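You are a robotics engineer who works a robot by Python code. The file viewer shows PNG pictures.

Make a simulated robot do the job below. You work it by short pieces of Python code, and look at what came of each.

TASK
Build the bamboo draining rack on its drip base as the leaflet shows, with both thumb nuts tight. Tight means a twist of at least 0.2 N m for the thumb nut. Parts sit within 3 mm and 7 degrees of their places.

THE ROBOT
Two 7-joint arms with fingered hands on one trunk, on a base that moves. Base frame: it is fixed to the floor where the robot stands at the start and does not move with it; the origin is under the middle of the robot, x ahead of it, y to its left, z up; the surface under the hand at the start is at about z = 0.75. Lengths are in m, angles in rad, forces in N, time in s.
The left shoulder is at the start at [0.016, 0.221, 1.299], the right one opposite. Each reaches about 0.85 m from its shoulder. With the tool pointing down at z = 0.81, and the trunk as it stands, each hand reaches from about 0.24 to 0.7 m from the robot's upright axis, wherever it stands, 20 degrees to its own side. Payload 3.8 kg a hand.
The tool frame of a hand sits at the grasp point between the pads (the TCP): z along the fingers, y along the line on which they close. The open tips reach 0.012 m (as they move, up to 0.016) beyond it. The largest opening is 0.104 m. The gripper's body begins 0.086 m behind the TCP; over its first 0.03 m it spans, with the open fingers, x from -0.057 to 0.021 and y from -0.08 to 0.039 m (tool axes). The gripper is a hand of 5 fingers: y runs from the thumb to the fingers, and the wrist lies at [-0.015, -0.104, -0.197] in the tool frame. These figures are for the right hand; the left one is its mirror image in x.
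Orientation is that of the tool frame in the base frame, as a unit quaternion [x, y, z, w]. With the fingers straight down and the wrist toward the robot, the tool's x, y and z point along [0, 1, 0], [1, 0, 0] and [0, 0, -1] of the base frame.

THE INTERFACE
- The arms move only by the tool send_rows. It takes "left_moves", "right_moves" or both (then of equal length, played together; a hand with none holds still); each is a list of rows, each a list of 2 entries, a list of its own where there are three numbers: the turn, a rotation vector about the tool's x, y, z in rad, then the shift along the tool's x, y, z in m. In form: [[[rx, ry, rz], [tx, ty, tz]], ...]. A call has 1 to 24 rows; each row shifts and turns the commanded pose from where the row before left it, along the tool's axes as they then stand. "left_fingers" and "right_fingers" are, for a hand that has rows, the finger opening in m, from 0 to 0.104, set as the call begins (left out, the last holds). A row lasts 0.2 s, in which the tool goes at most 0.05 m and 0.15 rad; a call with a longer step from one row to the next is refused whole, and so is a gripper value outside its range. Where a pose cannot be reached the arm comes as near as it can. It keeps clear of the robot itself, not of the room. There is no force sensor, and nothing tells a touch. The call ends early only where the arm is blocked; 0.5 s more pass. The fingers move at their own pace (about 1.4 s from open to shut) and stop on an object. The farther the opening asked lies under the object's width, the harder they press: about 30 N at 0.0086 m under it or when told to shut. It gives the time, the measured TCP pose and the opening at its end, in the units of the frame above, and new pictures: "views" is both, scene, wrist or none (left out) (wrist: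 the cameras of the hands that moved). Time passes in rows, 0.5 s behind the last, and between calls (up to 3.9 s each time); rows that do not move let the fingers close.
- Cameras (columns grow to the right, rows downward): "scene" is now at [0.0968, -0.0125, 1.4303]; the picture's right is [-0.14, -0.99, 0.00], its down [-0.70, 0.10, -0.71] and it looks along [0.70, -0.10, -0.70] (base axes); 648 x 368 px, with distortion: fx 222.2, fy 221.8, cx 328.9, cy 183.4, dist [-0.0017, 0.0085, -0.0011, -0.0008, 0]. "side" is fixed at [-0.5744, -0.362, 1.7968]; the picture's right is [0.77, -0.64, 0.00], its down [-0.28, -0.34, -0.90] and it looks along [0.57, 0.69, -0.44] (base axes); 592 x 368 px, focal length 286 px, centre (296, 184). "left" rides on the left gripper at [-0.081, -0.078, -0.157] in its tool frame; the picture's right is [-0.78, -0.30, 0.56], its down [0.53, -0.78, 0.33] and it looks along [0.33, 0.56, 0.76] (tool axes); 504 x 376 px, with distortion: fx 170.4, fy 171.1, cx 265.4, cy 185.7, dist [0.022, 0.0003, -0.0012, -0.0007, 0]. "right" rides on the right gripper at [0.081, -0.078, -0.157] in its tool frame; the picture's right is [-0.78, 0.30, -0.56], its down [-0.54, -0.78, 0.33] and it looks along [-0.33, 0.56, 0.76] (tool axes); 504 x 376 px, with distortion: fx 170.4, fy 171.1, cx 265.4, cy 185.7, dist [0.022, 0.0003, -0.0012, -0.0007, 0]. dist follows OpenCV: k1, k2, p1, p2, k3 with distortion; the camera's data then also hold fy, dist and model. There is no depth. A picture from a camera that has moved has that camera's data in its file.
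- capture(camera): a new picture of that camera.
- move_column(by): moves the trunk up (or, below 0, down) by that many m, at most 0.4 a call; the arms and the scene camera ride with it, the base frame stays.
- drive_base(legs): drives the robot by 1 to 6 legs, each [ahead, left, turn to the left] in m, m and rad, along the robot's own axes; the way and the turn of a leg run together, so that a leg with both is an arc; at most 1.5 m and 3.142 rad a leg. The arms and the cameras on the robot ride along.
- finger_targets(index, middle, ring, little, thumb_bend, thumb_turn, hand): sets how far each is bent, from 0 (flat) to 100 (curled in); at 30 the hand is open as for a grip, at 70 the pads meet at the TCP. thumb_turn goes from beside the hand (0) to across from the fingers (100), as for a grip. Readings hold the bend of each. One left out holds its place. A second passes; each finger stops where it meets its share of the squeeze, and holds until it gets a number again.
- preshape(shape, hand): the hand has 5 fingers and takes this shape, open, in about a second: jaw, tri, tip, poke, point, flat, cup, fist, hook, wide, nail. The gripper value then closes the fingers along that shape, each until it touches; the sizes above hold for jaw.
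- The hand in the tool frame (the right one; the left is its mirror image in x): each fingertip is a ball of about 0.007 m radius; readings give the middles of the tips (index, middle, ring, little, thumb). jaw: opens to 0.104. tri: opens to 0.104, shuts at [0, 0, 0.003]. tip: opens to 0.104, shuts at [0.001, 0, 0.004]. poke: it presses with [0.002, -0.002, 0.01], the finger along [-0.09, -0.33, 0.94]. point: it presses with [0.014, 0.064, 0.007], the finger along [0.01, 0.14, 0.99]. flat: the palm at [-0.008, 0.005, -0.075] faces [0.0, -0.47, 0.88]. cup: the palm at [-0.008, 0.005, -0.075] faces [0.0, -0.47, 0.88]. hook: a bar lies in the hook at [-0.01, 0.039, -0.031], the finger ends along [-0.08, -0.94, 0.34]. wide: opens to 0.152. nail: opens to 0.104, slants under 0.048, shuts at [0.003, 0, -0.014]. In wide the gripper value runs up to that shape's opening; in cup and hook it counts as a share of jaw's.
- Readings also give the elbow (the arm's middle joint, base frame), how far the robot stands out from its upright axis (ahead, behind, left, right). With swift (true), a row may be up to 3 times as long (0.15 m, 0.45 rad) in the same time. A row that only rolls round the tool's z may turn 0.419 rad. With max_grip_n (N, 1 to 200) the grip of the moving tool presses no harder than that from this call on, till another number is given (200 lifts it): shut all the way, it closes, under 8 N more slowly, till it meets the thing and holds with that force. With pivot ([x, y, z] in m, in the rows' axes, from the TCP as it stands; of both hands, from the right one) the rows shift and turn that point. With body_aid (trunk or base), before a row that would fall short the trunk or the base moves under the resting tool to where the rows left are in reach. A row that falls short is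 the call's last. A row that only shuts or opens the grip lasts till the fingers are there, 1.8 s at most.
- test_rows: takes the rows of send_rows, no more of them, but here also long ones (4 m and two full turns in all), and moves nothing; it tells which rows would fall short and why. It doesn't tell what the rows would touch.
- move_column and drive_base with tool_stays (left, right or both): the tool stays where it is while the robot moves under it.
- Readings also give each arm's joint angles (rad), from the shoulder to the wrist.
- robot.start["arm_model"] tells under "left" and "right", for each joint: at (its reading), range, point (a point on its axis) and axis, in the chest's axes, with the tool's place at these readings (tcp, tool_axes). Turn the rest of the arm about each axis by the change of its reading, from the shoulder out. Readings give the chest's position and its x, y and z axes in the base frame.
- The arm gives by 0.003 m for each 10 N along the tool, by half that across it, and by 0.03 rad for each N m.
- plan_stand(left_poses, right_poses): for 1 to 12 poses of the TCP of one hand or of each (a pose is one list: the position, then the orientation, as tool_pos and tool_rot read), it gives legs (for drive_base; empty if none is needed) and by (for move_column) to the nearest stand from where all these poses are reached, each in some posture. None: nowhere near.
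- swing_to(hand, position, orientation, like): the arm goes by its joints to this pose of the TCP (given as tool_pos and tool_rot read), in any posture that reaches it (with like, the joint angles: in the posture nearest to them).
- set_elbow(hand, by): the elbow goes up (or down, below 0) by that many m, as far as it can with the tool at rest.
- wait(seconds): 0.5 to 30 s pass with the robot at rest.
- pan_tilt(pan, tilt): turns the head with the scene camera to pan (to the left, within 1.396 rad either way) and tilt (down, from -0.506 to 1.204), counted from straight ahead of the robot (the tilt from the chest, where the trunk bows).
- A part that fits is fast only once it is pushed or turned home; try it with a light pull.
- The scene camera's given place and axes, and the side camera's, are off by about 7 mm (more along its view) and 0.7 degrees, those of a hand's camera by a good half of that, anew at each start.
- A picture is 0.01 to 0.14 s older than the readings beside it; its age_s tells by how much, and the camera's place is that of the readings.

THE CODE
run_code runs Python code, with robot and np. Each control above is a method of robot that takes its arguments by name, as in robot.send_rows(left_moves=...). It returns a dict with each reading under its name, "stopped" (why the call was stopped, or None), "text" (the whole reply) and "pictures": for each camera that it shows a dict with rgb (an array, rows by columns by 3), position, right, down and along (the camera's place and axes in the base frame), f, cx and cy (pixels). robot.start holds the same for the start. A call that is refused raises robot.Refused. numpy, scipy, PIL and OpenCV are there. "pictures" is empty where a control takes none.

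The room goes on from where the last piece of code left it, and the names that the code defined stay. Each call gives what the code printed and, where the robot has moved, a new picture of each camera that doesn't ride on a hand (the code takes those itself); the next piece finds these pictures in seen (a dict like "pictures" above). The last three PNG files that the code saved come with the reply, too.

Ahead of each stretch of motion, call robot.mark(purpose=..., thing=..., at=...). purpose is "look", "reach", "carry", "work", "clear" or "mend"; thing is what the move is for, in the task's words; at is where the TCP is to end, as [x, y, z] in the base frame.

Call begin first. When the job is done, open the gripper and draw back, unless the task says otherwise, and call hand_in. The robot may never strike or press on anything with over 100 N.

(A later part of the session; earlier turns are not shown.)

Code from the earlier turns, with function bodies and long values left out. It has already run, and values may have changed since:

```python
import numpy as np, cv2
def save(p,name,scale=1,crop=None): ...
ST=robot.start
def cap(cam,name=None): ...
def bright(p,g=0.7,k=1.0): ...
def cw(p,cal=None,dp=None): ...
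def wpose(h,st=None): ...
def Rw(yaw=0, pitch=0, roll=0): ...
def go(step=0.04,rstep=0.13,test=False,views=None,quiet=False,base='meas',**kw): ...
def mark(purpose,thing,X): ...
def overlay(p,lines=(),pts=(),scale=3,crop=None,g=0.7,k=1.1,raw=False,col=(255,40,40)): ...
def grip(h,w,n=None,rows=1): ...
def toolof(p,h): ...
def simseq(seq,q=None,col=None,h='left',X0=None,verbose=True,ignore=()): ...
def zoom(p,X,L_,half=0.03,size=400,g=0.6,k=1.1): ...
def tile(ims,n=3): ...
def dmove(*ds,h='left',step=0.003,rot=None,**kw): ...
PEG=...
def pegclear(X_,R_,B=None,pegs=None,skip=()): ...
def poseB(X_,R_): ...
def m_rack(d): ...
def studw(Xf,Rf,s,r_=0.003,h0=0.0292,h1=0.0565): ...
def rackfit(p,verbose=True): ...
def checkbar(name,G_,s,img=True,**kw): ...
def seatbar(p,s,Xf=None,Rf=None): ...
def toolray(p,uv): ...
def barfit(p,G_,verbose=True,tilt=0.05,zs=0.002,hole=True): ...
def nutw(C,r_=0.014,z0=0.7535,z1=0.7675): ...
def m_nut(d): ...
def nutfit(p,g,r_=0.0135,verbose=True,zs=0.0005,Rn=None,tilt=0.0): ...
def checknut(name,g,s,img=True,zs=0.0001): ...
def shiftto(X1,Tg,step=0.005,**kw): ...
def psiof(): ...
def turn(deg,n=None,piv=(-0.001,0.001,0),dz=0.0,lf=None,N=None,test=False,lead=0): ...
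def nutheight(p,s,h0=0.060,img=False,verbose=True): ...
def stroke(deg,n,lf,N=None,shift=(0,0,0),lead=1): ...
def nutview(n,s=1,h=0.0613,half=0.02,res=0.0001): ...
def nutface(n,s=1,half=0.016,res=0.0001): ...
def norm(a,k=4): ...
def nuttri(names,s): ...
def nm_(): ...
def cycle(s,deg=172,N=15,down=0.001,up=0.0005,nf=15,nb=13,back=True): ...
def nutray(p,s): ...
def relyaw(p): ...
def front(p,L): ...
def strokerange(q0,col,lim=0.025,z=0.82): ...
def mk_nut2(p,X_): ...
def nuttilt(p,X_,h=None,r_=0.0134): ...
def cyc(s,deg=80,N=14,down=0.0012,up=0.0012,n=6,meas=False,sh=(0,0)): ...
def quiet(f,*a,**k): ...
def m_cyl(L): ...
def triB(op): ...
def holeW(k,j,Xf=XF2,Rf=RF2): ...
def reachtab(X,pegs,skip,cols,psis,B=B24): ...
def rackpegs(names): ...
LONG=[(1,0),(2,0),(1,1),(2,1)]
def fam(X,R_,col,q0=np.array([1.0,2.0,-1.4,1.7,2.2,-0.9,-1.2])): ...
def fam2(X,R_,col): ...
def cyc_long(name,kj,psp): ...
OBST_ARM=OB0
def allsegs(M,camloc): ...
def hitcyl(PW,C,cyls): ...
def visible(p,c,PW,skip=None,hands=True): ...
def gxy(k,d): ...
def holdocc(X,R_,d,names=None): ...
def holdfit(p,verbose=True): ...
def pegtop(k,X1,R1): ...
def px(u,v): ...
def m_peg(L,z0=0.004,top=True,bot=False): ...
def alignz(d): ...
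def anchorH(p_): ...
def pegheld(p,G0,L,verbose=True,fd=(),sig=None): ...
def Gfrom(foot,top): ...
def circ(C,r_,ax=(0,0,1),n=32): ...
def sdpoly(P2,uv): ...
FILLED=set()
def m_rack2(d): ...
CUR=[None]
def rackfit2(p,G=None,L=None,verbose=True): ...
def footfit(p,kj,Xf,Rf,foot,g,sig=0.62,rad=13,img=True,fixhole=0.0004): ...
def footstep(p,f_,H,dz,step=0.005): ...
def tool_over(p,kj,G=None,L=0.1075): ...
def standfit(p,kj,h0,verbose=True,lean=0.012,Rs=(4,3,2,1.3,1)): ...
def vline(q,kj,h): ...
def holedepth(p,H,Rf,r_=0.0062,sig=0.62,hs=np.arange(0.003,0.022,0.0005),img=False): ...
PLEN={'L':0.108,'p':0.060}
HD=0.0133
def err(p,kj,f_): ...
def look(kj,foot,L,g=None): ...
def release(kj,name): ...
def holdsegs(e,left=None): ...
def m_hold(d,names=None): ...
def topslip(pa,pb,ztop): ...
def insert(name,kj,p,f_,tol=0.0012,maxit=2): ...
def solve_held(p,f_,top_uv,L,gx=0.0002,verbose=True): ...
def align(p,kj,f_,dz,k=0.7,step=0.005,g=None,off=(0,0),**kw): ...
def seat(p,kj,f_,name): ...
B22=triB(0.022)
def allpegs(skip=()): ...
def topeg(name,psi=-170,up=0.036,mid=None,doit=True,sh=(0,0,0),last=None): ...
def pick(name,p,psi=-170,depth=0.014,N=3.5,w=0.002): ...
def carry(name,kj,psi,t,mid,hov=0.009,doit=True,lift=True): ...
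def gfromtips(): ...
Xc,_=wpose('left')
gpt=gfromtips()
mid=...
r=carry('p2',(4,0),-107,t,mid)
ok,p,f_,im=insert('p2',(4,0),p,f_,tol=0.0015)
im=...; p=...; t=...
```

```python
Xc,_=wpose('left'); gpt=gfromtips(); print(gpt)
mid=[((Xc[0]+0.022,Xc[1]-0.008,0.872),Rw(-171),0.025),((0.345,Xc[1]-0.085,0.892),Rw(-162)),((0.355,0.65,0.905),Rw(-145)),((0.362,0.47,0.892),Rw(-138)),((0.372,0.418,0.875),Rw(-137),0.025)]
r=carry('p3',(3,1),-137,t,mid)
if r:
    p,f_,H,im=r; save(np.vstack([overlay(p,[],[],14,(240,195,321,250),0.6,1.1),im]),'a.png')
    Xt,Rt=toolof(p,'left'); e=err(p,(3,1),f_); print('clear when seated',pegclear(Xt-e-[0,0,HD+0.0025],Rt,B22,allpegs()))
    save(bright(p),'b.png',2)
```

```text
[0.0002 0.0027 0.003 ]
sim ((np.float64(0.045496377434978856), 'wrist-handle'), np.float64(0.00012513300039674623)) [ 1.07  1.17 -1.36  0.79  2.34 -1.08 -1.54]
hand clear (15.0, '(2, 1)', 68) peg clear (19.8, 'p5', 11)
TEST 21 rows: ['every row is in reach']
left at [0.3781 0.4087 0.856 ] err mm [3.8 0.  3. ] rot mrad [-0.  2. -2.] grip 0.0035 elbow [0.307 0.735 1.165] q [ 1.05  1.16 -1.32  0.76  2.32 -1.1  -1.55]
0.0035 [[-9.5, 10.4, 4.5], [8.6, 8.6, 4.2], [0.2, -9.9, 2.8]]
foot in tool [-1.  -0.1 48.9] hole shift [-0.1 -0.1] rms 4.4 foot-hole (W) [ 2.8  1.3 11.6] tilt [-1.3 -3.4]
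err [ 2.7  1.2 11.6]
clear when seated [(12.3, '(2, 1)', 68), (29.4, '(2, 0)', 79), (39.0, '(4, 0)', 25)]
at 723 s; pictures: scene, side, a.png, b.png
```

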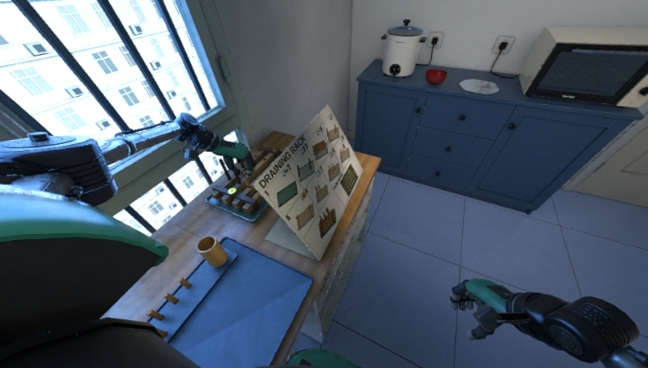

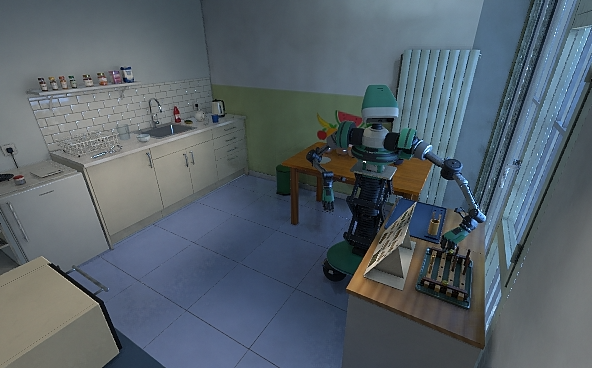

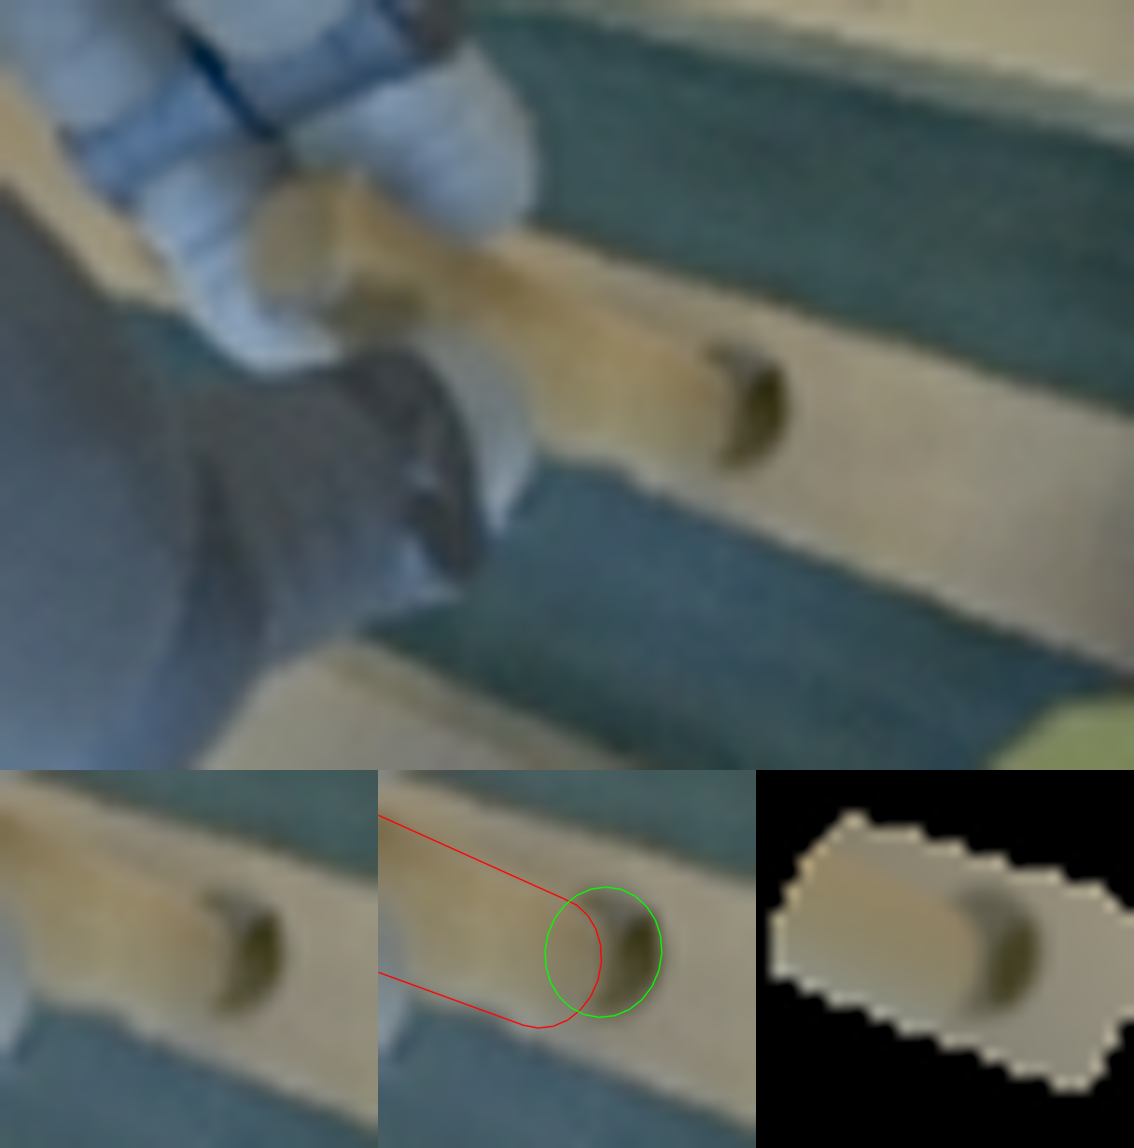

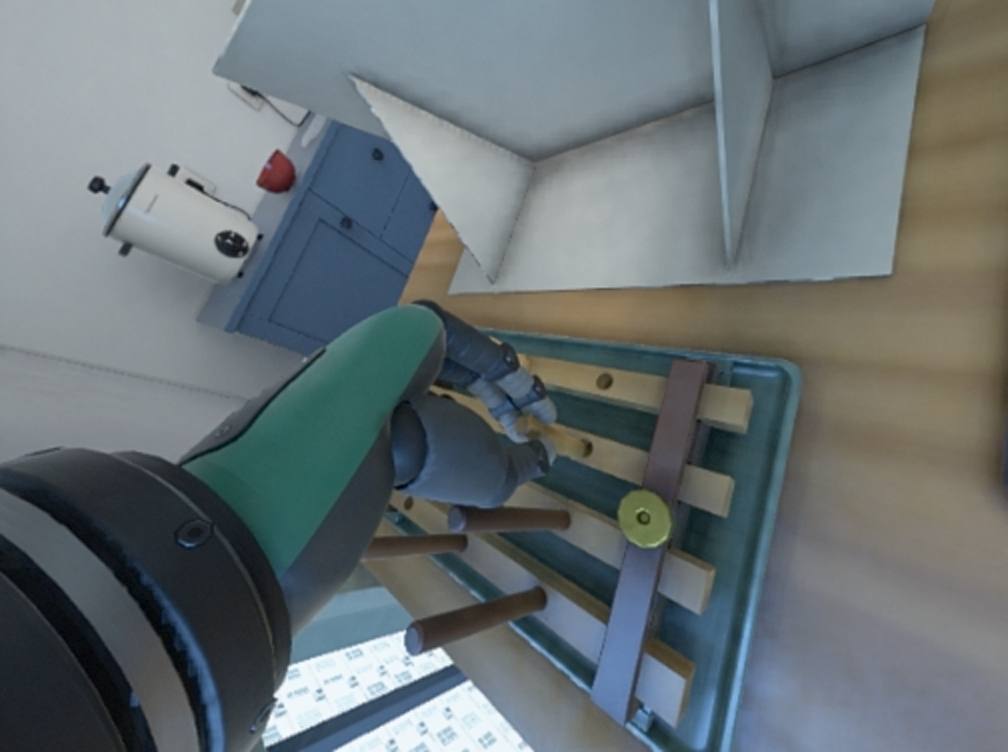

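```python
ok,p,f_,im=insert('p3',(3,1),p,f_,tol=0.0014); print(ok,ST['left_fingertips'],ST['left_grip_width']); save(im,'a.png')
save(overlay(p,sum([vline(p,kj,0.0947) for kj in LONG],[]),[],5,(150,170,350,350),0.6,1.1),'b.png')
```

```text
e [ 2.7  1.2 11.6]
left at [0.3759 0.4088 0.8467] err mm [4.3 1.4 1.8] rot mrad [-2. -2.  3.] grip 0.004 elbow [0.305 0.734 1.161] q [ 1.04  1.14 -1.32  0.75  2.32 -1.09 -1.56]
foot in tool [-1.8 -0.2 48.9] hole shift [ 0.2 -0.1] rms 4.9 foot-hole (W) [-1.4  1.6  2.5] tilt [-0.8 -4.1]
err [-1.2  1.5  2.5]
e [-1.2  0.9  2.5]
left at [0.376  0.4085 0.8466] err mm [3.2 2.  1.2] rot mrad [0. 0. 0.] grip 0.0055 elbow [0.305 0.734 1.161] q [ 1.04  1.13 -1.31  0.74  2.32 -1.1  -1.56]
foot in tool [ 2.4  4.2 48.9] hole shift [-0.   0.6] rms 4.3 foot-hole (W) [ 0.1 -5.4  2.2] tilt [-0.3  3.5]
err [ 0.1 -4.9  2.2]
e [ 0.2 -0.6  2.2]
left at [0.3748 0.4067 0.839 ] err mm [ 2.1 -0.3  0.3] rot mrad [ 0. -0. -3.] grip 0.0055 elbow [0.304 0.728 1.158] q [ 1.03  1.12 -1.31  0.72  2.33 -1.09 -1.57]
tool over hole [ 0.  -0.7 45.4] slip (-0.25, 0.96) entered 3.7
left at [0.3757 0.4091 0.831 ] err mm [1.8 0.4 4.7] rot mrad [-2.  2.  3.] grip 0.006 elbow [0.297 0.729 1.153] q [ 1.    1.1  -1.3   0.69  2.34 -1.09 -1.6 ]
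tool over hole [ 1.2  1.8 36. ] bottom at 35.6
slip (0.0, 0.87)
True [[-0.0087, 0.0094, 0.0029], [0.0086, 0.0086, 0.0042], [0.0249, -0.0065, -0.0609], [0.0368, -0.0071, -0.0673], [0.0013, -0.0101, 0.0032]] 0.006
at 727 s; pictures: scene, side, a.png, b.png
```

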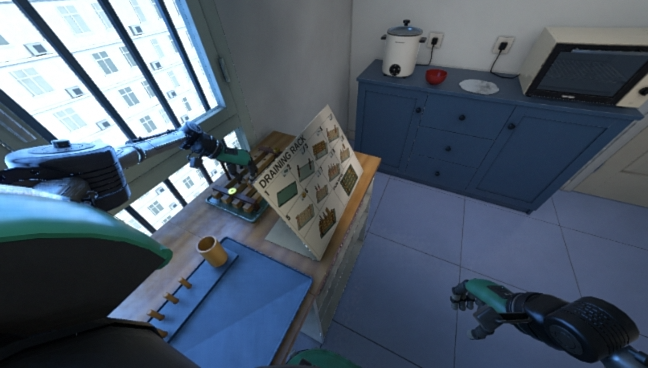

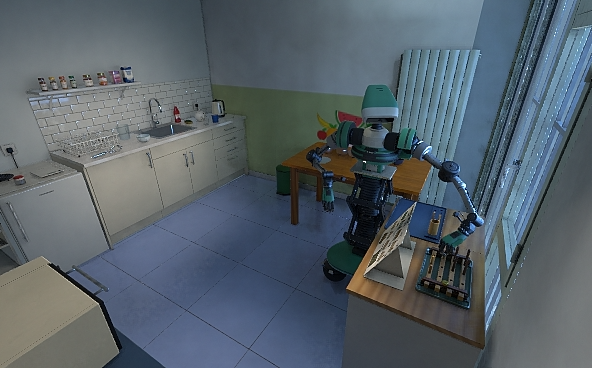

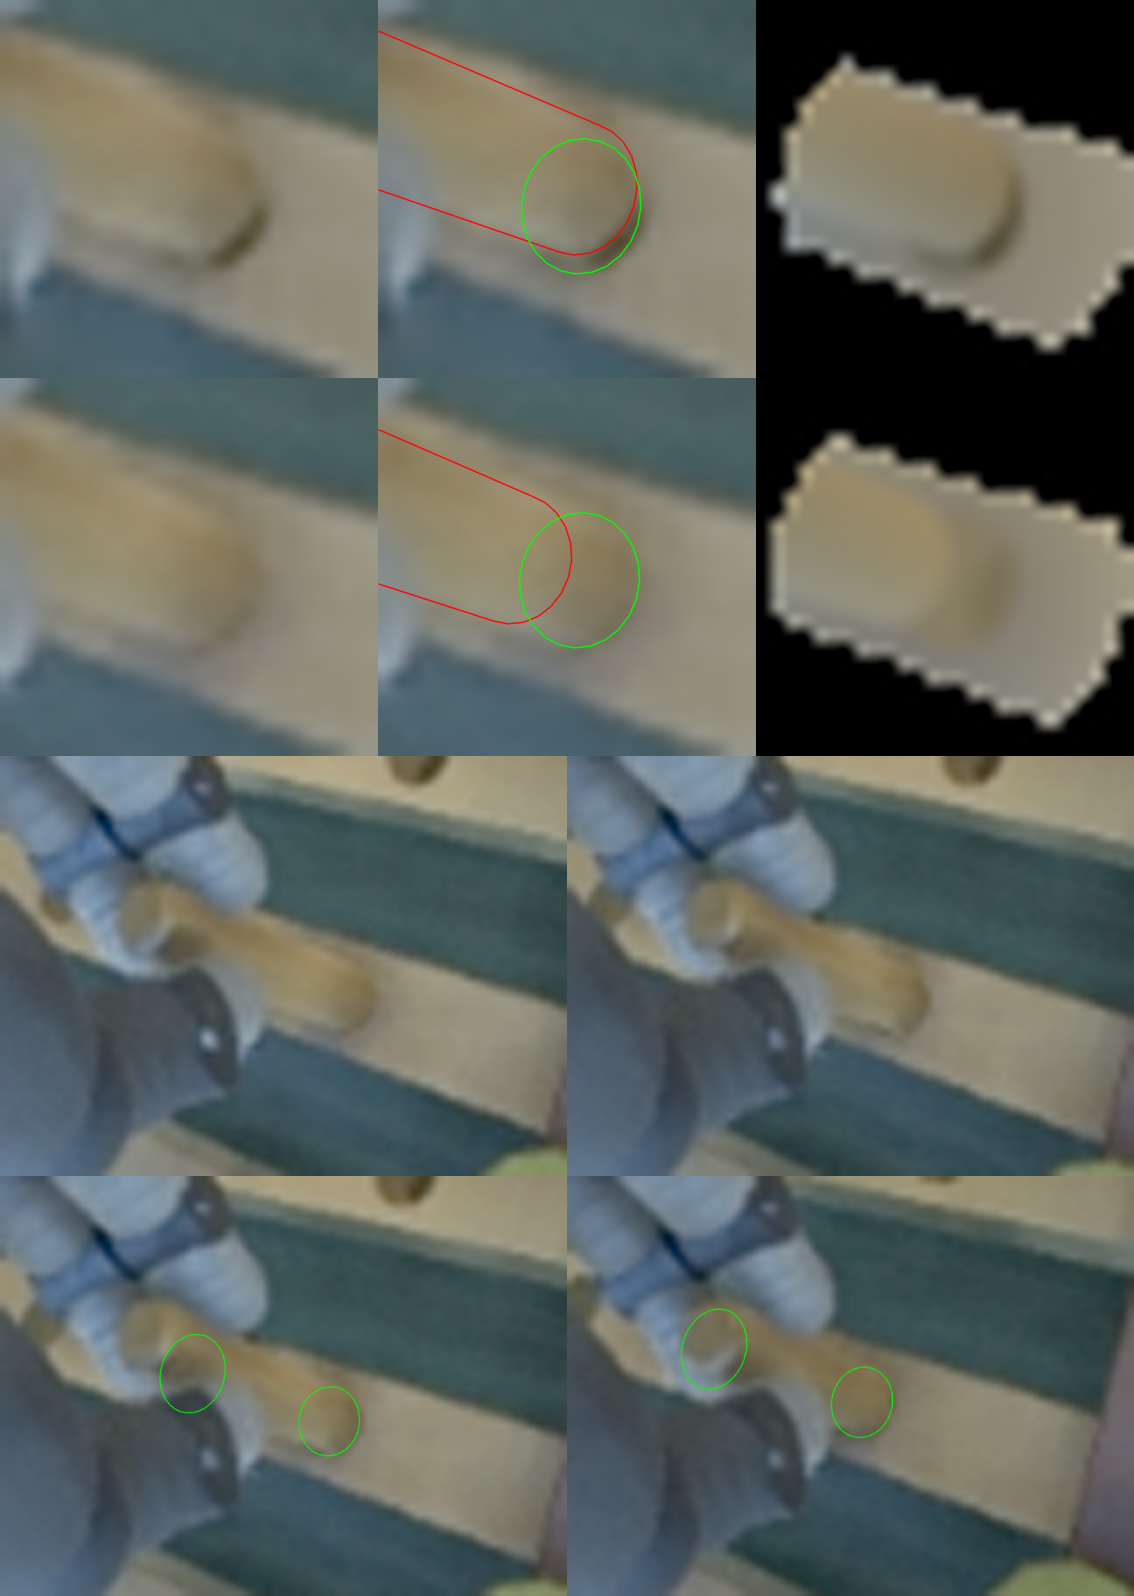

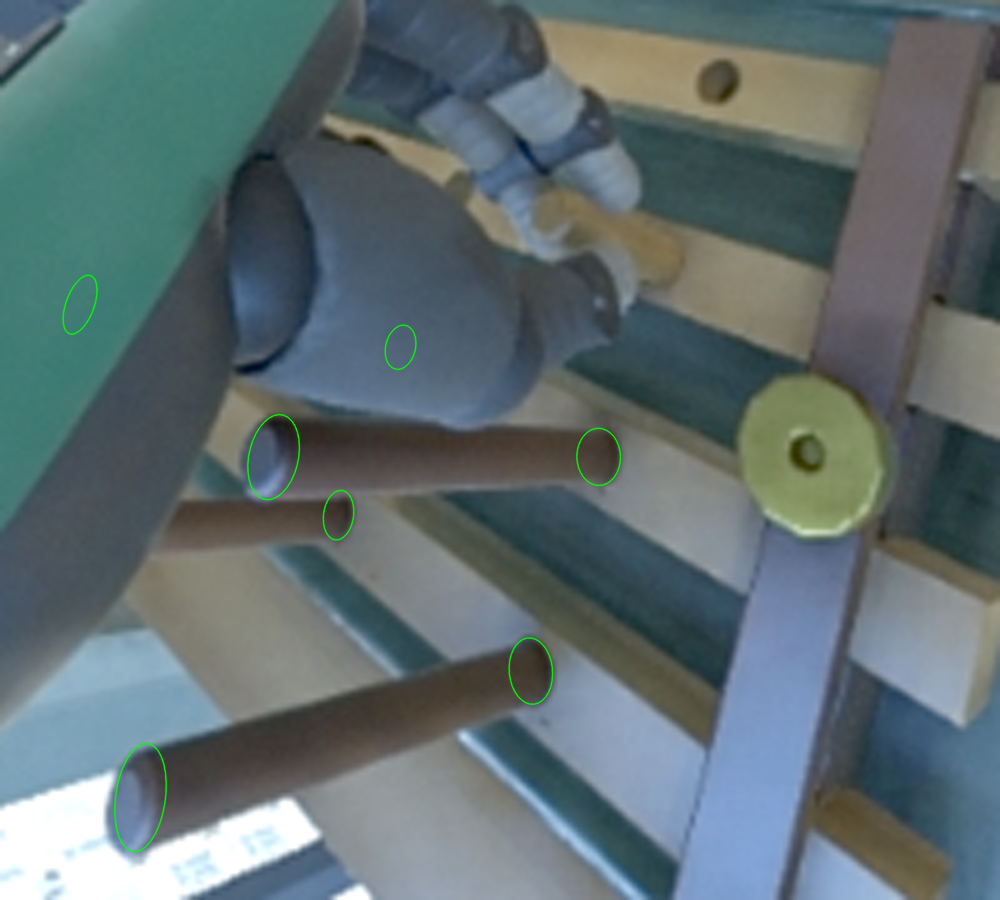

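```python
def release(kj,name,w=0.022):
    mark('clear','long peg' if name[0]=='L' else 'short peg',wpose('left')[0]+[0,0,0.036]); grip('left',w,4); FILLED.add(kj); CUR[0]=None
release((3,1),'p3',0.020)
p=topeg('p4',psi=-165,up=0.034,mid=[((0.36,0.48,0.892),Rw(-139)),((0.35,0.63,0.90),Rw(-145))],last=(3,1))
if p is not None:
    X1,R1=holdfit(p)
    t,p1,im=pick('p4',p,psi=-165,depth=0.012); save(im,'b.png')
```

```text
left grip 0.0214 bend [63.0, 62.0, 95.0, 96.0, 62.0, 100.0] tips [[-8.6, 16.1, 3.3], [9.1, 16.8, 4.3], [25.4, -7.1, -56.4], [36.2, -8.3, -61.9], [1.3, -18.4, 3.2]]
sim ((np.float64(0.05185260032984174), 'wrist-handle'), np.float64(2.7164363821524962e-05)) [ 0.95  2.22 -2.06  1.99  2.57 -0.82 -2.49]
hand clear (11.9, 'p4', 15)
TEST 16 rows: ['every row is in reach']
left at [0.2743 0.8484 0.8338] err mm [-1.4 -0.8 -0.5] rot mrad [0. 2. 1.] grip 0.0211 elbow [0.291 1.008 1.316] q [ 1.05  2.26 -2.1   2.    2.47 -0.85 -2.4 ]
fit d [ 0.   0.1  0.2 -3.4  2.2 -0. ] dims [ 6.  99.7 51.8 38.   0. ] sd [0.  0.1 0.2 1.7 1.9 0.5] n/med [(873, 0.12)]
left at [0.2754 0.8486 0.8017] err mm [ 0.9 -0.2 -2.1] rot mrad [ 2. -0.  1.] grip 0.0211 elbow [0.306 0.997 1.294] q [ 1.12  2.17 -2.21  1.92  2.49 -0.8  -2.44]
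top in tool [ -0.4   2.2 -13. ]
left grip 0.0017 bend [66.0, 70.0, 98.0, 99.0, 69.0, 100.0] tips [[-8.6, 10.1, 6.2], [9.2, 5.8, 3.7], [24.6, -7.3, -60.2], [36.0, -7.8, -66.4], [-0.4, -10.1, 2.2]]
at 734 s; pictures: scene, side, b.png
```

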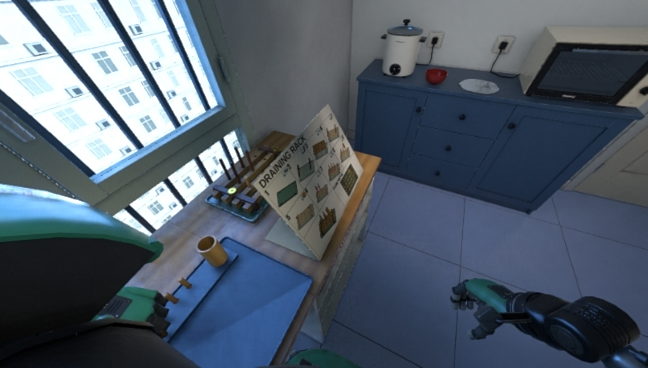

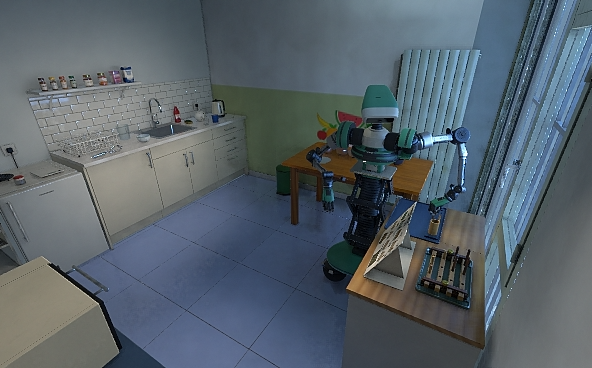

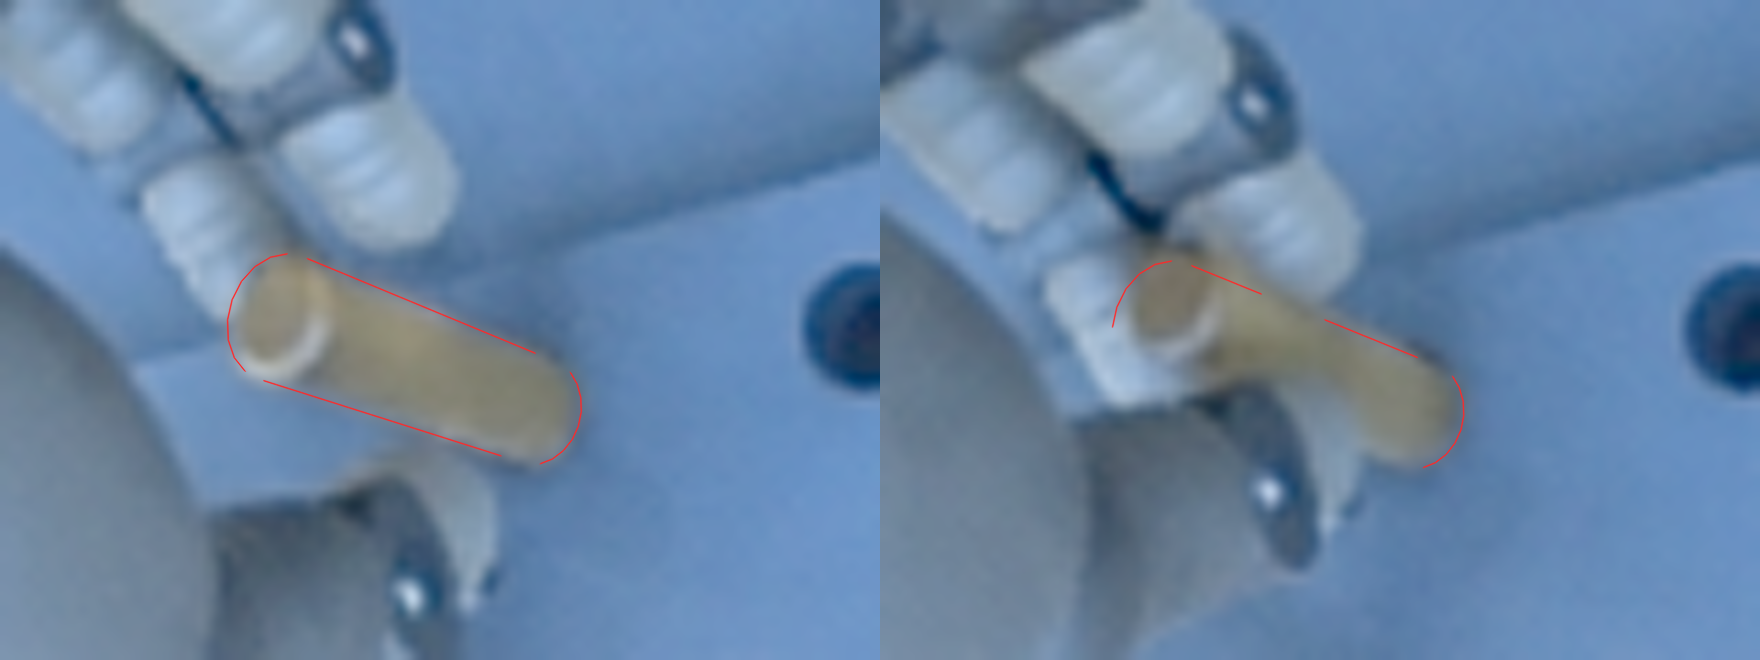

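```python
h=holeW(4,1); mark('carry','short peg',h+[0,0,0.035])
dmove((0,0,0.008),(0,0,0.016),step=0.008)
p2=cap('left',nm_()); print(ST['left_fingertips'])
Xt,Rt=toolof(p2,'left'); L=PLEN['p']
L_=[(circ(Xt+Rt@[-0.0,0.002,t[2]+L-0.0013],0.006),(0,255,0)),(circ(Xt+Rt@[-0.0,0.002,t[2]+0.0013],0.006),(0,255,0))]
save(np.hstack([overlay(p2,L_,[],12,(240,190,315,245),0.5,1.2),overlay(p2,[],[],12,(240,190,315,245),0.5,1.2)]),'a.png')
```

```text
left at [0.2762 0.8498 0.826 ] err mm [ 1.7  1.1 -1.8] rot mrad [0. 0. 0.] grip 0.0015 elbow [0.295 1.004 1.31 ] q [ 1.05  2.23 -2.12  1.98  2.48 -0.84 -2.42]
[[-0.0086, 0.0101, 0.0062], [0.0092, 0.0058, 0.0037], [0.0253, -0.0056, -0.06], [0.037, -0.0067, -0.0672], [-0.0004, -0.0101, 0.0022]]
at 735 s; pictures: scene, side, a.png
```

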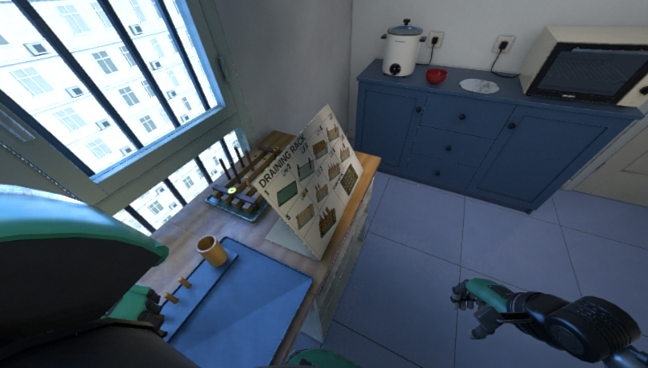

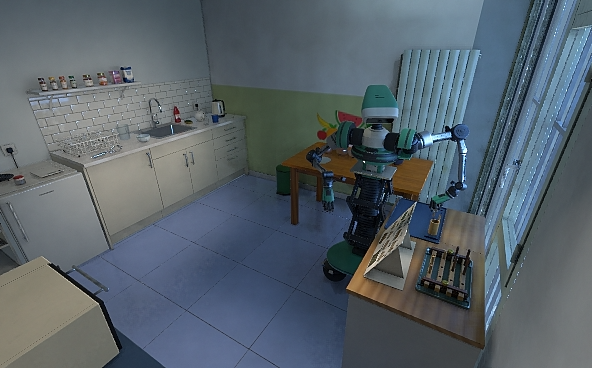

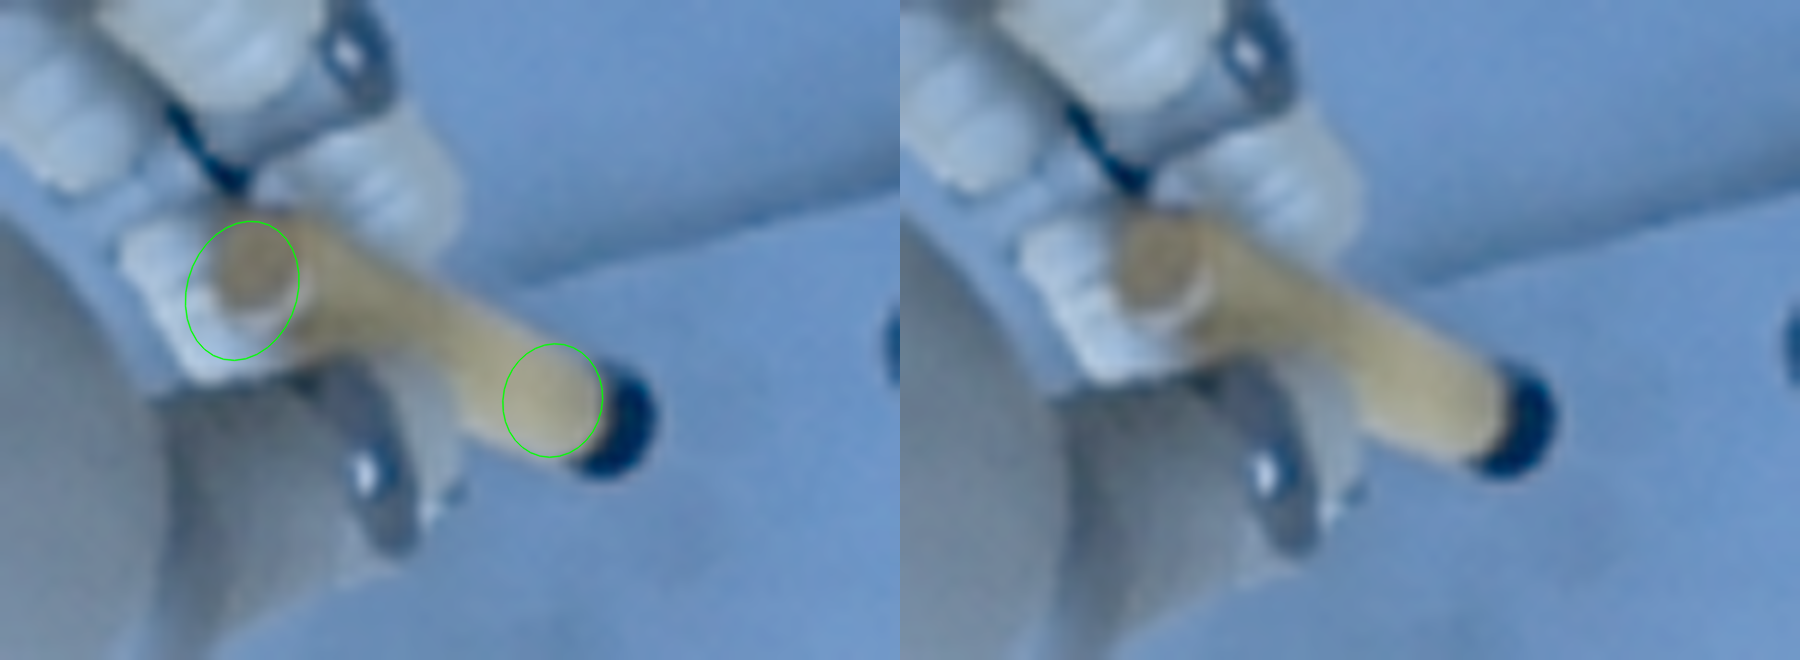

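```python
Xc,_=wpose('left'); gpt=np.array([-0.0018,0.0026,0.003])
mid=[((Xc[0]+0.008,Xc[1]-0.002,0.872),Rw(-164),0.025),((0.335,Xc[1]-0.06,0.895),Rw(-157)),((0.355,0.65,0.905),Rw(-138)),((0.333,0.47,0.885),Rw(-117)),((0.328,0.425,0.868),Rw(-113),0.025)]
r=carry('p4',(4,1),-112,t,mid,lift=False)
if r:
    p,f_,H,im=r; save(np.vstack([overlay(p,[],[],14,(240,195,321,250),0.6,1.1),im]),'a.png')
```

```text
sim ((np.float64(0.05239130032206726), 'wrist-handle'), np.float64(4.196200873528759e-05)) [ 0.87  1.39 -1.23  1.35  2.01 -0.59 -0.77]
hand clear (23.5, 'p5', 60) peg clear (16.9, 'p5', 11)
TEST 18 rows: ['every row is in reach']
left at [0.3265 0.4088 0.8546] err mm [-0.1  0.1  3.5] rot mrad [ 1. -8.  0.] grip 0.0019 elbow [0.331 0.794 1.192] q [ 0.95  1.4  -1.33  1.36  2.01 -0.58 -0.76]
0.0019 [[-9.2, 10.2, 3.3], [8.9, 6.6, 4.6], [-0.4, -10.1, 2.2]]
foot in tool [-2.5  0.5 47. ] hole shift [0.1 0.3] rms 3.7 foot-hole (W) [-2.9  0.3 10.6] tilt [-1.  -2.9]
err [-2.8  0.6 10.6]
at 739 s; pictures: scene, side, a.png
```

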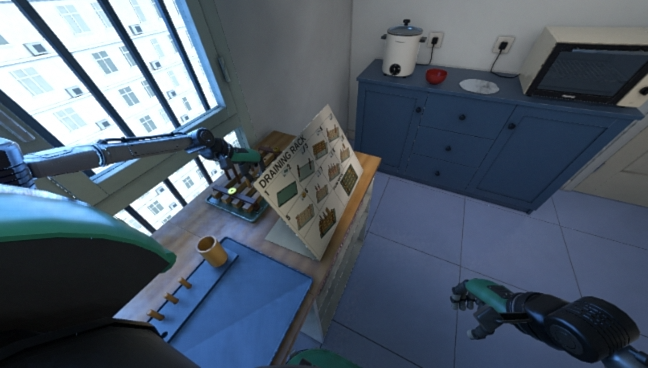

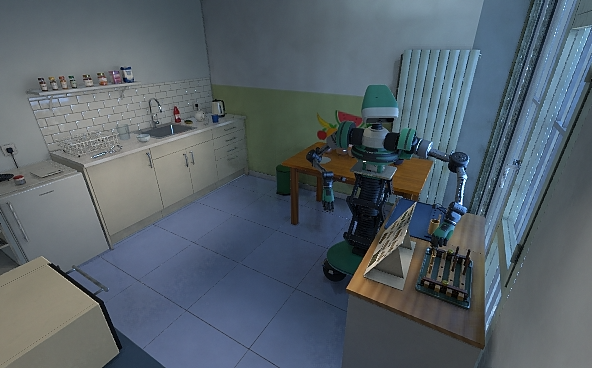

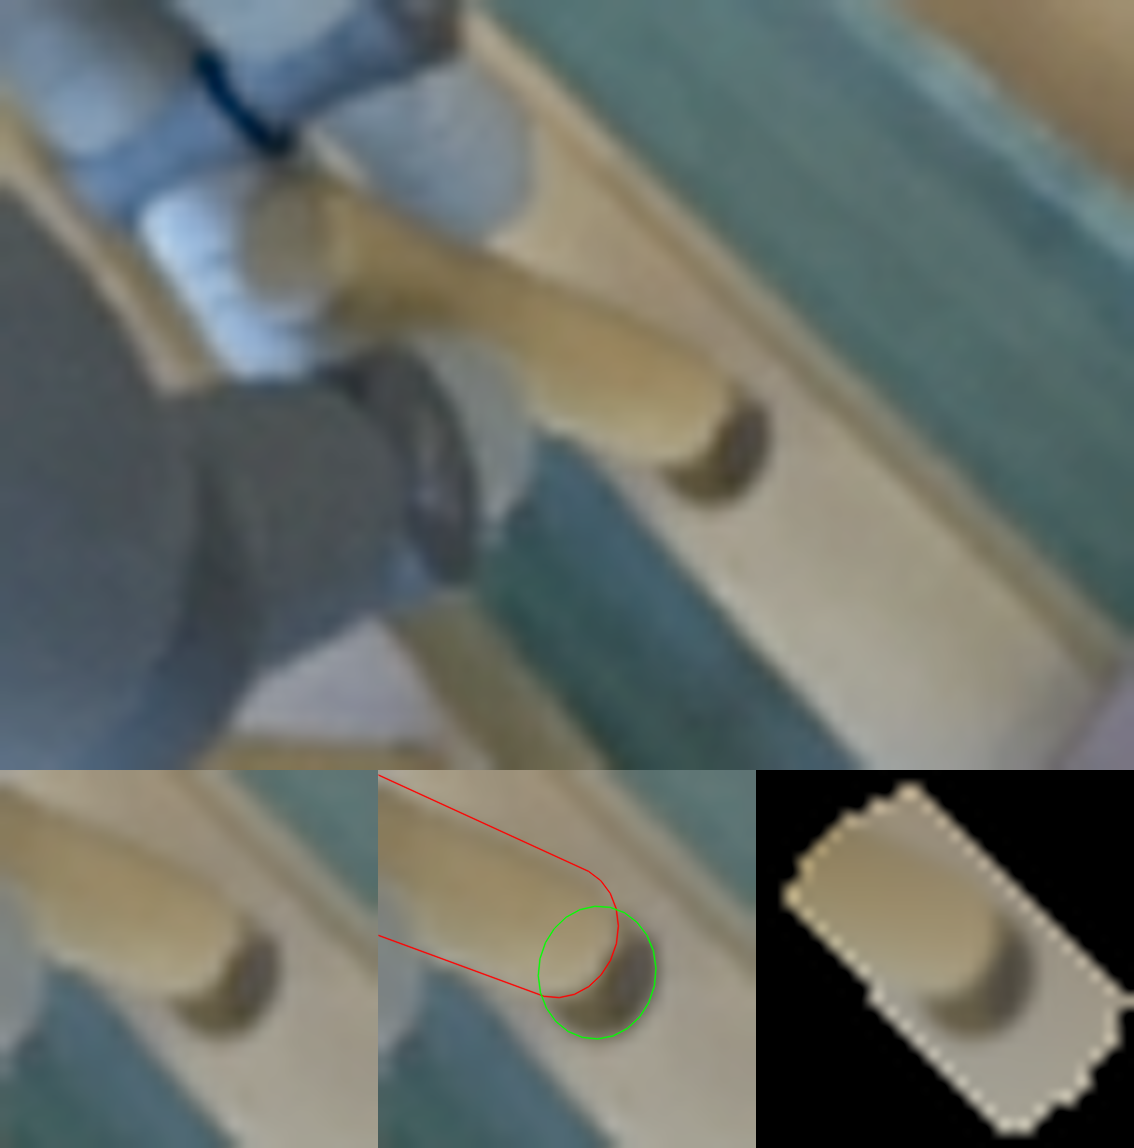

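```python
ok,p,f_,im=insert('p4',(4,1),p,f_,tol=0.0015); print(ok,ST['left_fingertips'],ST['left_grip_width']); save(im[-840:],'a.png')
Xc,Rc_=wpose('left')
def trip(name,psi,kj,pst):
    c=PEG[name][0]; h=holeW(*kj)
    return [((0.35,0.63,0.895),Rw(-140)),((c[0],c[1],0.835),Rw(psi)),((c[0],c[1],0.803),Rw(psi)),((c[0]+0.03,c[1]-0.02,0.87),Rw(psi+3)),((0.355,0.63,0.905),Rw(-140)),((0.36,0.42,0.912),Rw((pst-140)/2)),((h[0],h[1],0.90),Rw(pst)),((h[0],h[1],0.828),Rw(pst)),((h[0],h[1],0.87),Rw(pst))]
OB=dict(OBST_ARM); OBST_ARM.clear(); OBST_ARM['cup']=OB['cup']
seq=[(Xc+[0,0,0.04],Rc_),-0.17]+trip('p5',-185,(2,-1),-80)+trip('p6',-180,(3,-1),-95)+trip('p7',-175,(3,0),-137)
print(simseq(seq)); OBST_ARM.update(OB)
```

```text
e [-2.8  0.6 10.6]
left at [0.3297 0.4082 0.8462] err mm [0.2 0.1 2.2] rot mrad [-4. -2. -0.] grip 0.0012 elbow [0.331 0.794 1.189] q [ 0.94  1.38 -1.32  1.32  2.04 -0.58 -0.8 ]
foot in tool [-1.   0.7 47. ] hole shift [ 0.2 -0.1] rms 3.9 foot-hole (W) [ 2.5 -0.7  4.1] tilt [-2.4 -1.8]
err [ 2.7 -0.8  4.1]
e [ 2.3 -0.   4.1]
left at [0.327  0.4091 0.8465] err mm [-0.2  1.   3. ] rot mrad [1. 3. 0.] grip 0.0009 elbow [0.331 0.794 1.189] q [ 0.94  1.38 -1.33  1.34  2.03 -0.57 -0.78]
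foot in tool [-1.   0.7 47. ] hole shift [0.1 0.1] rms 4.3 foot-hole (W) [-0.2 -0.6  3.2] tilt [-2.4 -1.8]
err [-0.1 -0.5  3.2]
e [-0.3  0.1  3.2]
left at [0.3278 0.4079 0.8383] err mm [ 0.4 -0.2  2.5] rot mrad [-1. -3. -0.] grip 0.0009 elbow [0.331 0.789 1.185] q [ 0.92  1.36 -1.33  1.32  2.04 -0.56 -0.8 ]
tool over hole [ 0.4 -1.1 42.5] slip (1.25, 0.97) entered 3.3
left at [0.3293 0.4091 0.8287] err mm [ 0.5 -0.7  4.2] rot mrad [-3.  1. -0.] grip 0.0011 elbow [0.331 0.786 1.183] q [ 0.9   1.35 -1.32  1.29  2.07 -0.55 -0.84]
tool over hole [ 2.1  0.8 34.1] bottom at 33.8
slip (1.25, 0.97)
True [[-0.0092, 0.0102, 0.0033], [0.009, 0.0063, 0.0037], [0.0253, -0.0056, -0.06], [0.037, -0.0067, -0.0672], [-0.0004, -0.0101, 0.0022]] 0.0011
  [0.329 0.409 0.869] err 0.0000 clear 0.070 cam-leaflet q [ 0.96  1.42 -1.31  1.39  2.   -0.6  -0.74] elbow [0.336 0.799 1.199]
  -0.17 err 0.0000 clear 0.070 cam-leaflet q [ 1.14  1.66 -1.16  1.64  1.94 -0.79 -0.57] elbow [0.345 0.822 1.129]
  [0.35  0.63  0.895] err 0.0000 clear 0.055 wrist-handle q [ 1.3   2.23 -1.46  1.88  2.44 -1.12 -1.5 ] elbow [0.3   0.968 1.189]
  [0.31  0.829 0.835] err 0.0000 clear 0.059 wrist-handle q [ 1.32  2.51 -1.78  2.05  2.2  -1.44 -2.37] elbow [0.245 1.031 1.203]
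  [0.31  0.829 0.803] err 0.0000 clear 0.083 palm-table q [ 1.35  2.45 -1.87  2.02  2.17 -1.37 -2.39] elbow [0.258 1.024 1.192]
  [0.34  0.809 0.87 ] err 0.0000 clear 0.086 wrist-handle q [ 1.32  2.47 -1.66  1.95  2.28 -1.54 -2.32] elbow [0.254 1.023 1.203]
  [0.355 0.63  0.905] err 0.0000 clear 0.046 wrist-handle q [ 1.28  2.23 -1.43  1.86  2.46 -1.15 -1.51] elbow [0.299 0.967 1.193]
  [0.36  0.42  0.912] err 0.0000 clear 0.049 wrist-handle q [ 1.04  1.72 -0.98  1.59  2.02 -0.89 -0.61] elbow [0.344 0.834 1.145]
  [0.422 0.259 0.9  ] err 0.0001 clear 0.103 elbow-leaflet q [ 1.35  1.04 -0.89  0.83  1.29 -1.04 -0.15] elbow [0.293 0.668 1.072]
  [0.422 0.259 0.828] err 0.0000 clear 0.092 elbow-leaflet q [ 1.23  0.99 -0.89  0.75  1.34 -0.9  -0.21] elbow [0.284 0.664 1.048]
  [0.422 0.259 0.87 ] err 0.0000 clear 0.097 elbow-leaflet q [ 1.3   1.03 -0.89  0.81  1.31 -0.98 -0.17] elbow [0.291 0.668 1.062]
  [0.35  0.63  0.895] err 0.0001 clear 0.056 wrist-handle q [ 1.12  2.24 -1.39  1.88  2.57 -1.06 -1.6 ] elbow [0.297 0.955 1.217]
  [0.312 0.789 0.835] err 0.0000 clear 0.061 wrist-handle q [ 1.17  2.41 -1.7   2.03  2.35 -1.31 -2.32] elbow [0.268 0.996 1.224]
  [0.312 0.789 0.803] err 0.0000 clear 0.083 palm-table q [ 1.18  2.34 -1.78  1.99  2.33 -1.24 -2.34] elbow [0.28  0.987 1.212]
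  [0.342 0.769 0.87 ] err 0.0000 clear 0.071 wrist-handle q [ 1.17  2.39 -1.59  1.92  2.42 -1.42 -2.26] elbow [0.272 0.99  1.224]
  [0.355 0.63  0.905] err 0.0000 clear 0.047 wrist-handle q [ 1.11  2.25 -1.36  1.86  2.58 -1.09 -1.6 ] elbow [0.296 0.955 1.22 ]
  [0.36  0.42  0.912] err 0.0001 clear 0.049 wrist-handle q [ 0.81  1.71 -0.77  1.52  2.14 -0.95 -0.8 ] elbow [0.344 0.823 1.147]
  [0.374 0.259 0.9  ] err 0.0001 clear 0.095 cam-leaflet q [ 1.23  1.02 -0.7   0.93  1.33 -1.13 -0.37] elbow [0.291 0.671 1.056]
  [0.374 0.259 0.828] err 0.0000 clear 0.088 cam-leaflet q [ 1.12  0.98 -0.7   0.86  1.36 -0.99 -0.44] elbow [0.283 0.671 1.032]
  [0.374 0.259 0.87 ] err 0.0000 clear 0.089 cam-leaflet q [ 1.18  1.01 -0.7   0.91  1.34 -1.07 -0.39] elbow [0.289 0.672 1.046]
  [0.35  0.63  0.895] err 0.0001 clear 0.058 wrist-handle q [ 0.96  2.27 -1.33  1.88  2.7  -1.02 -1.69] elbow [0.294 0.941 1.241]
  [0.313 0.748 0.835] err 0.0000 clear 0.062 wrist-handle q [ 1.01  2.32 -1.59  2.    2.5  -1.2  -2.27] elbow [0.284 0.962 1.238]
  [0.313 0.748 0.803] err 0.0000 clear 0.083 palm-table q [ 1.02  2.25 -1.66  1.96  2.48 -1.14 -2.29] elbow [0.296 0.951 1.224]
  [0.343 0.728 0.87 ] err 0.0000 clear 0.063 wrist-handle q [ 1.02  2.31 -1.49  1.89  2.55 -1.32 -2.21] elbow [0.286 0.959 1.238]
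  [0.355 0.63  0.905] err 0.0000 clear 0.049 wrist-handle q [ 0.96  2.27 -1.31  1.86  2.7  -1.05 -1.68] elbow [0.292 0.942 1.242]
  [0.36  0.42  0.912] err 0.0002 clear 0.048 wrist-handle q [ 0.74  1.51 -0.53  1.31  2.1  -1.3  -1.16] elbow [0.342 0.79  1.105]
  [0.375 0.334 0.9  ] err 0.0001 clear 0.075 wrist-window q [ 1.22  1.04 -0.58  0.77  1.62 -1.52 -1.24] elbow [0.296 0.677 1.06 ]
  [0.375 0.334 0.828] err 0.0001 clear 0.076 wrist-window q [ 1.12  0.99 -0.58  0.69  1.65 -1.42 -1.35] elbow [0.288 0.674 1.037]
  [0.375 0.334 0.87 ] err 0.0000 clear 0.076 wrist-window q [ 1.17  1.03 -0.58  0.75  1.64 -1.48 -1.28] elbow [0.294 0.678 1.05 ]
(array([ 1.1683,  1.0291, -0.5769,  0.7507,  1.6394, -1.4762, -1.2752]), (np.float64(0.04633363495363763), 'wrist-handle'), np.float64(0.00016647524758660117))
at 743 s; pictures: scene, side, a.png
```

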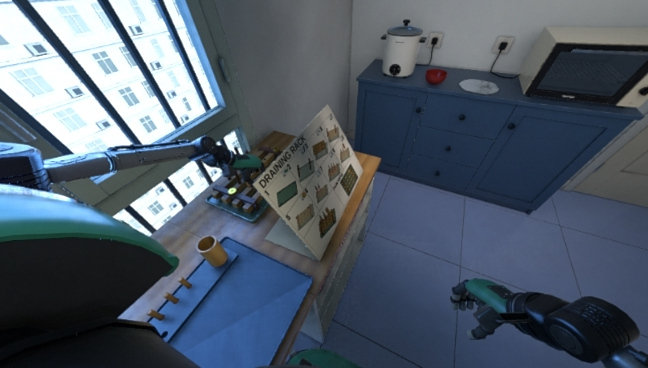

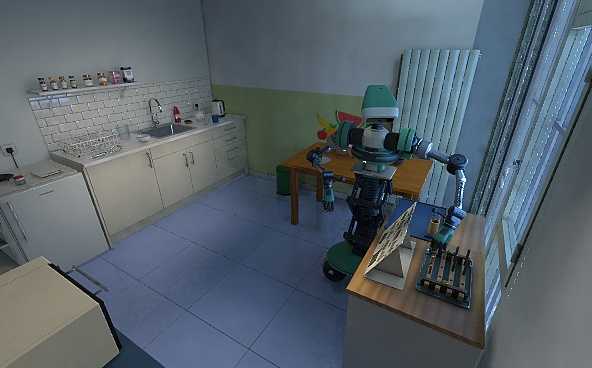

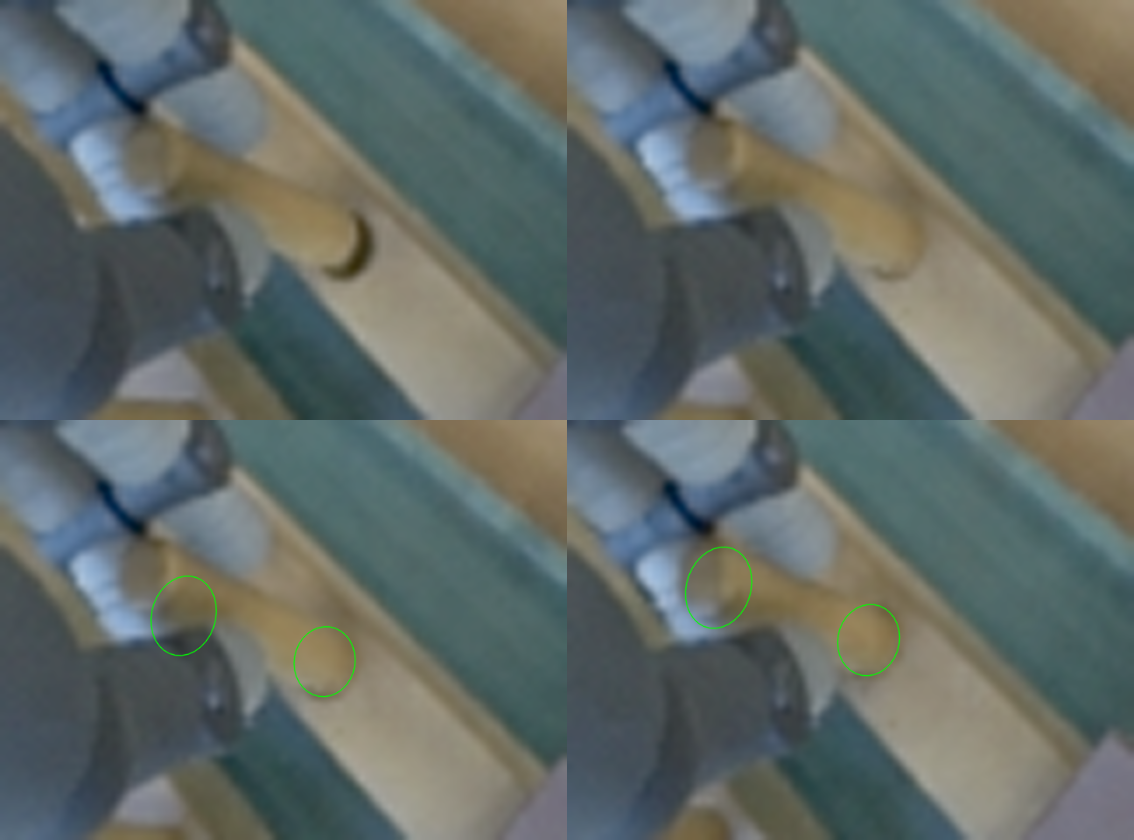

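```python
release((4,1),'p4')
Xc,Rc_=wpose('left'); go(left=[(Xc+[0,0,0.04],Rc_,0.018)])
p=cap('left',nm_()); p['rf']=rackfit2(p,verbose=False)
def pegtiles(p,kjs,half=0.022,size=330):
    ims=[]
    for kj in kjs:
        hh=(PLEN['L'] if kj in LONG else PLEN['p'])-HD; Xf,Rf=p['rf']; H0=holeW(*kj,Xf,Rf); top=H0+Rf[:,2]*hh
        if not visible({**p,'cyls':None},cw(p),np.array([top]),'rack')[0]: continue
        im=zoom(p,H0+Rf[:,2]*(hh-0.012),[(circ(top,0.0046),(255,0,0))]+vline(p,kj,hh),half,size); cv2.putText(im,str(kj),(5,18),0,0.6,(255,255,0),2); ims.append(im)
    return ims
ims=pegtiles(p,sorted(FILLED)); save(tile(ims,4),'a.png'); save(bright(p),'b.png',2)
```

```text
left grip 0.0195 bend [61.0, 62.0, 95.0, 96.0, 63.0, 100.0] tips [[-8.9, 19.0, 4.0], [8.8, 17.7, 4.0], [25.2, -6.8, -54.7], [35.3, -7.9, -61.6], [-0.3, -18.9, 3.9]]
left at [0.3309 0.4105 0.8659] err mm [ 1.9  1.  -0.3] rot mrad [0. 0. 0.] grip 0.0197 elbow [0.334 0.8   1.196] q [ 0.94  1.42 -1.3   1.38  2.   -0.61 -0.74]
at 746 s; pictures: scene, side, a.png, b.png
```

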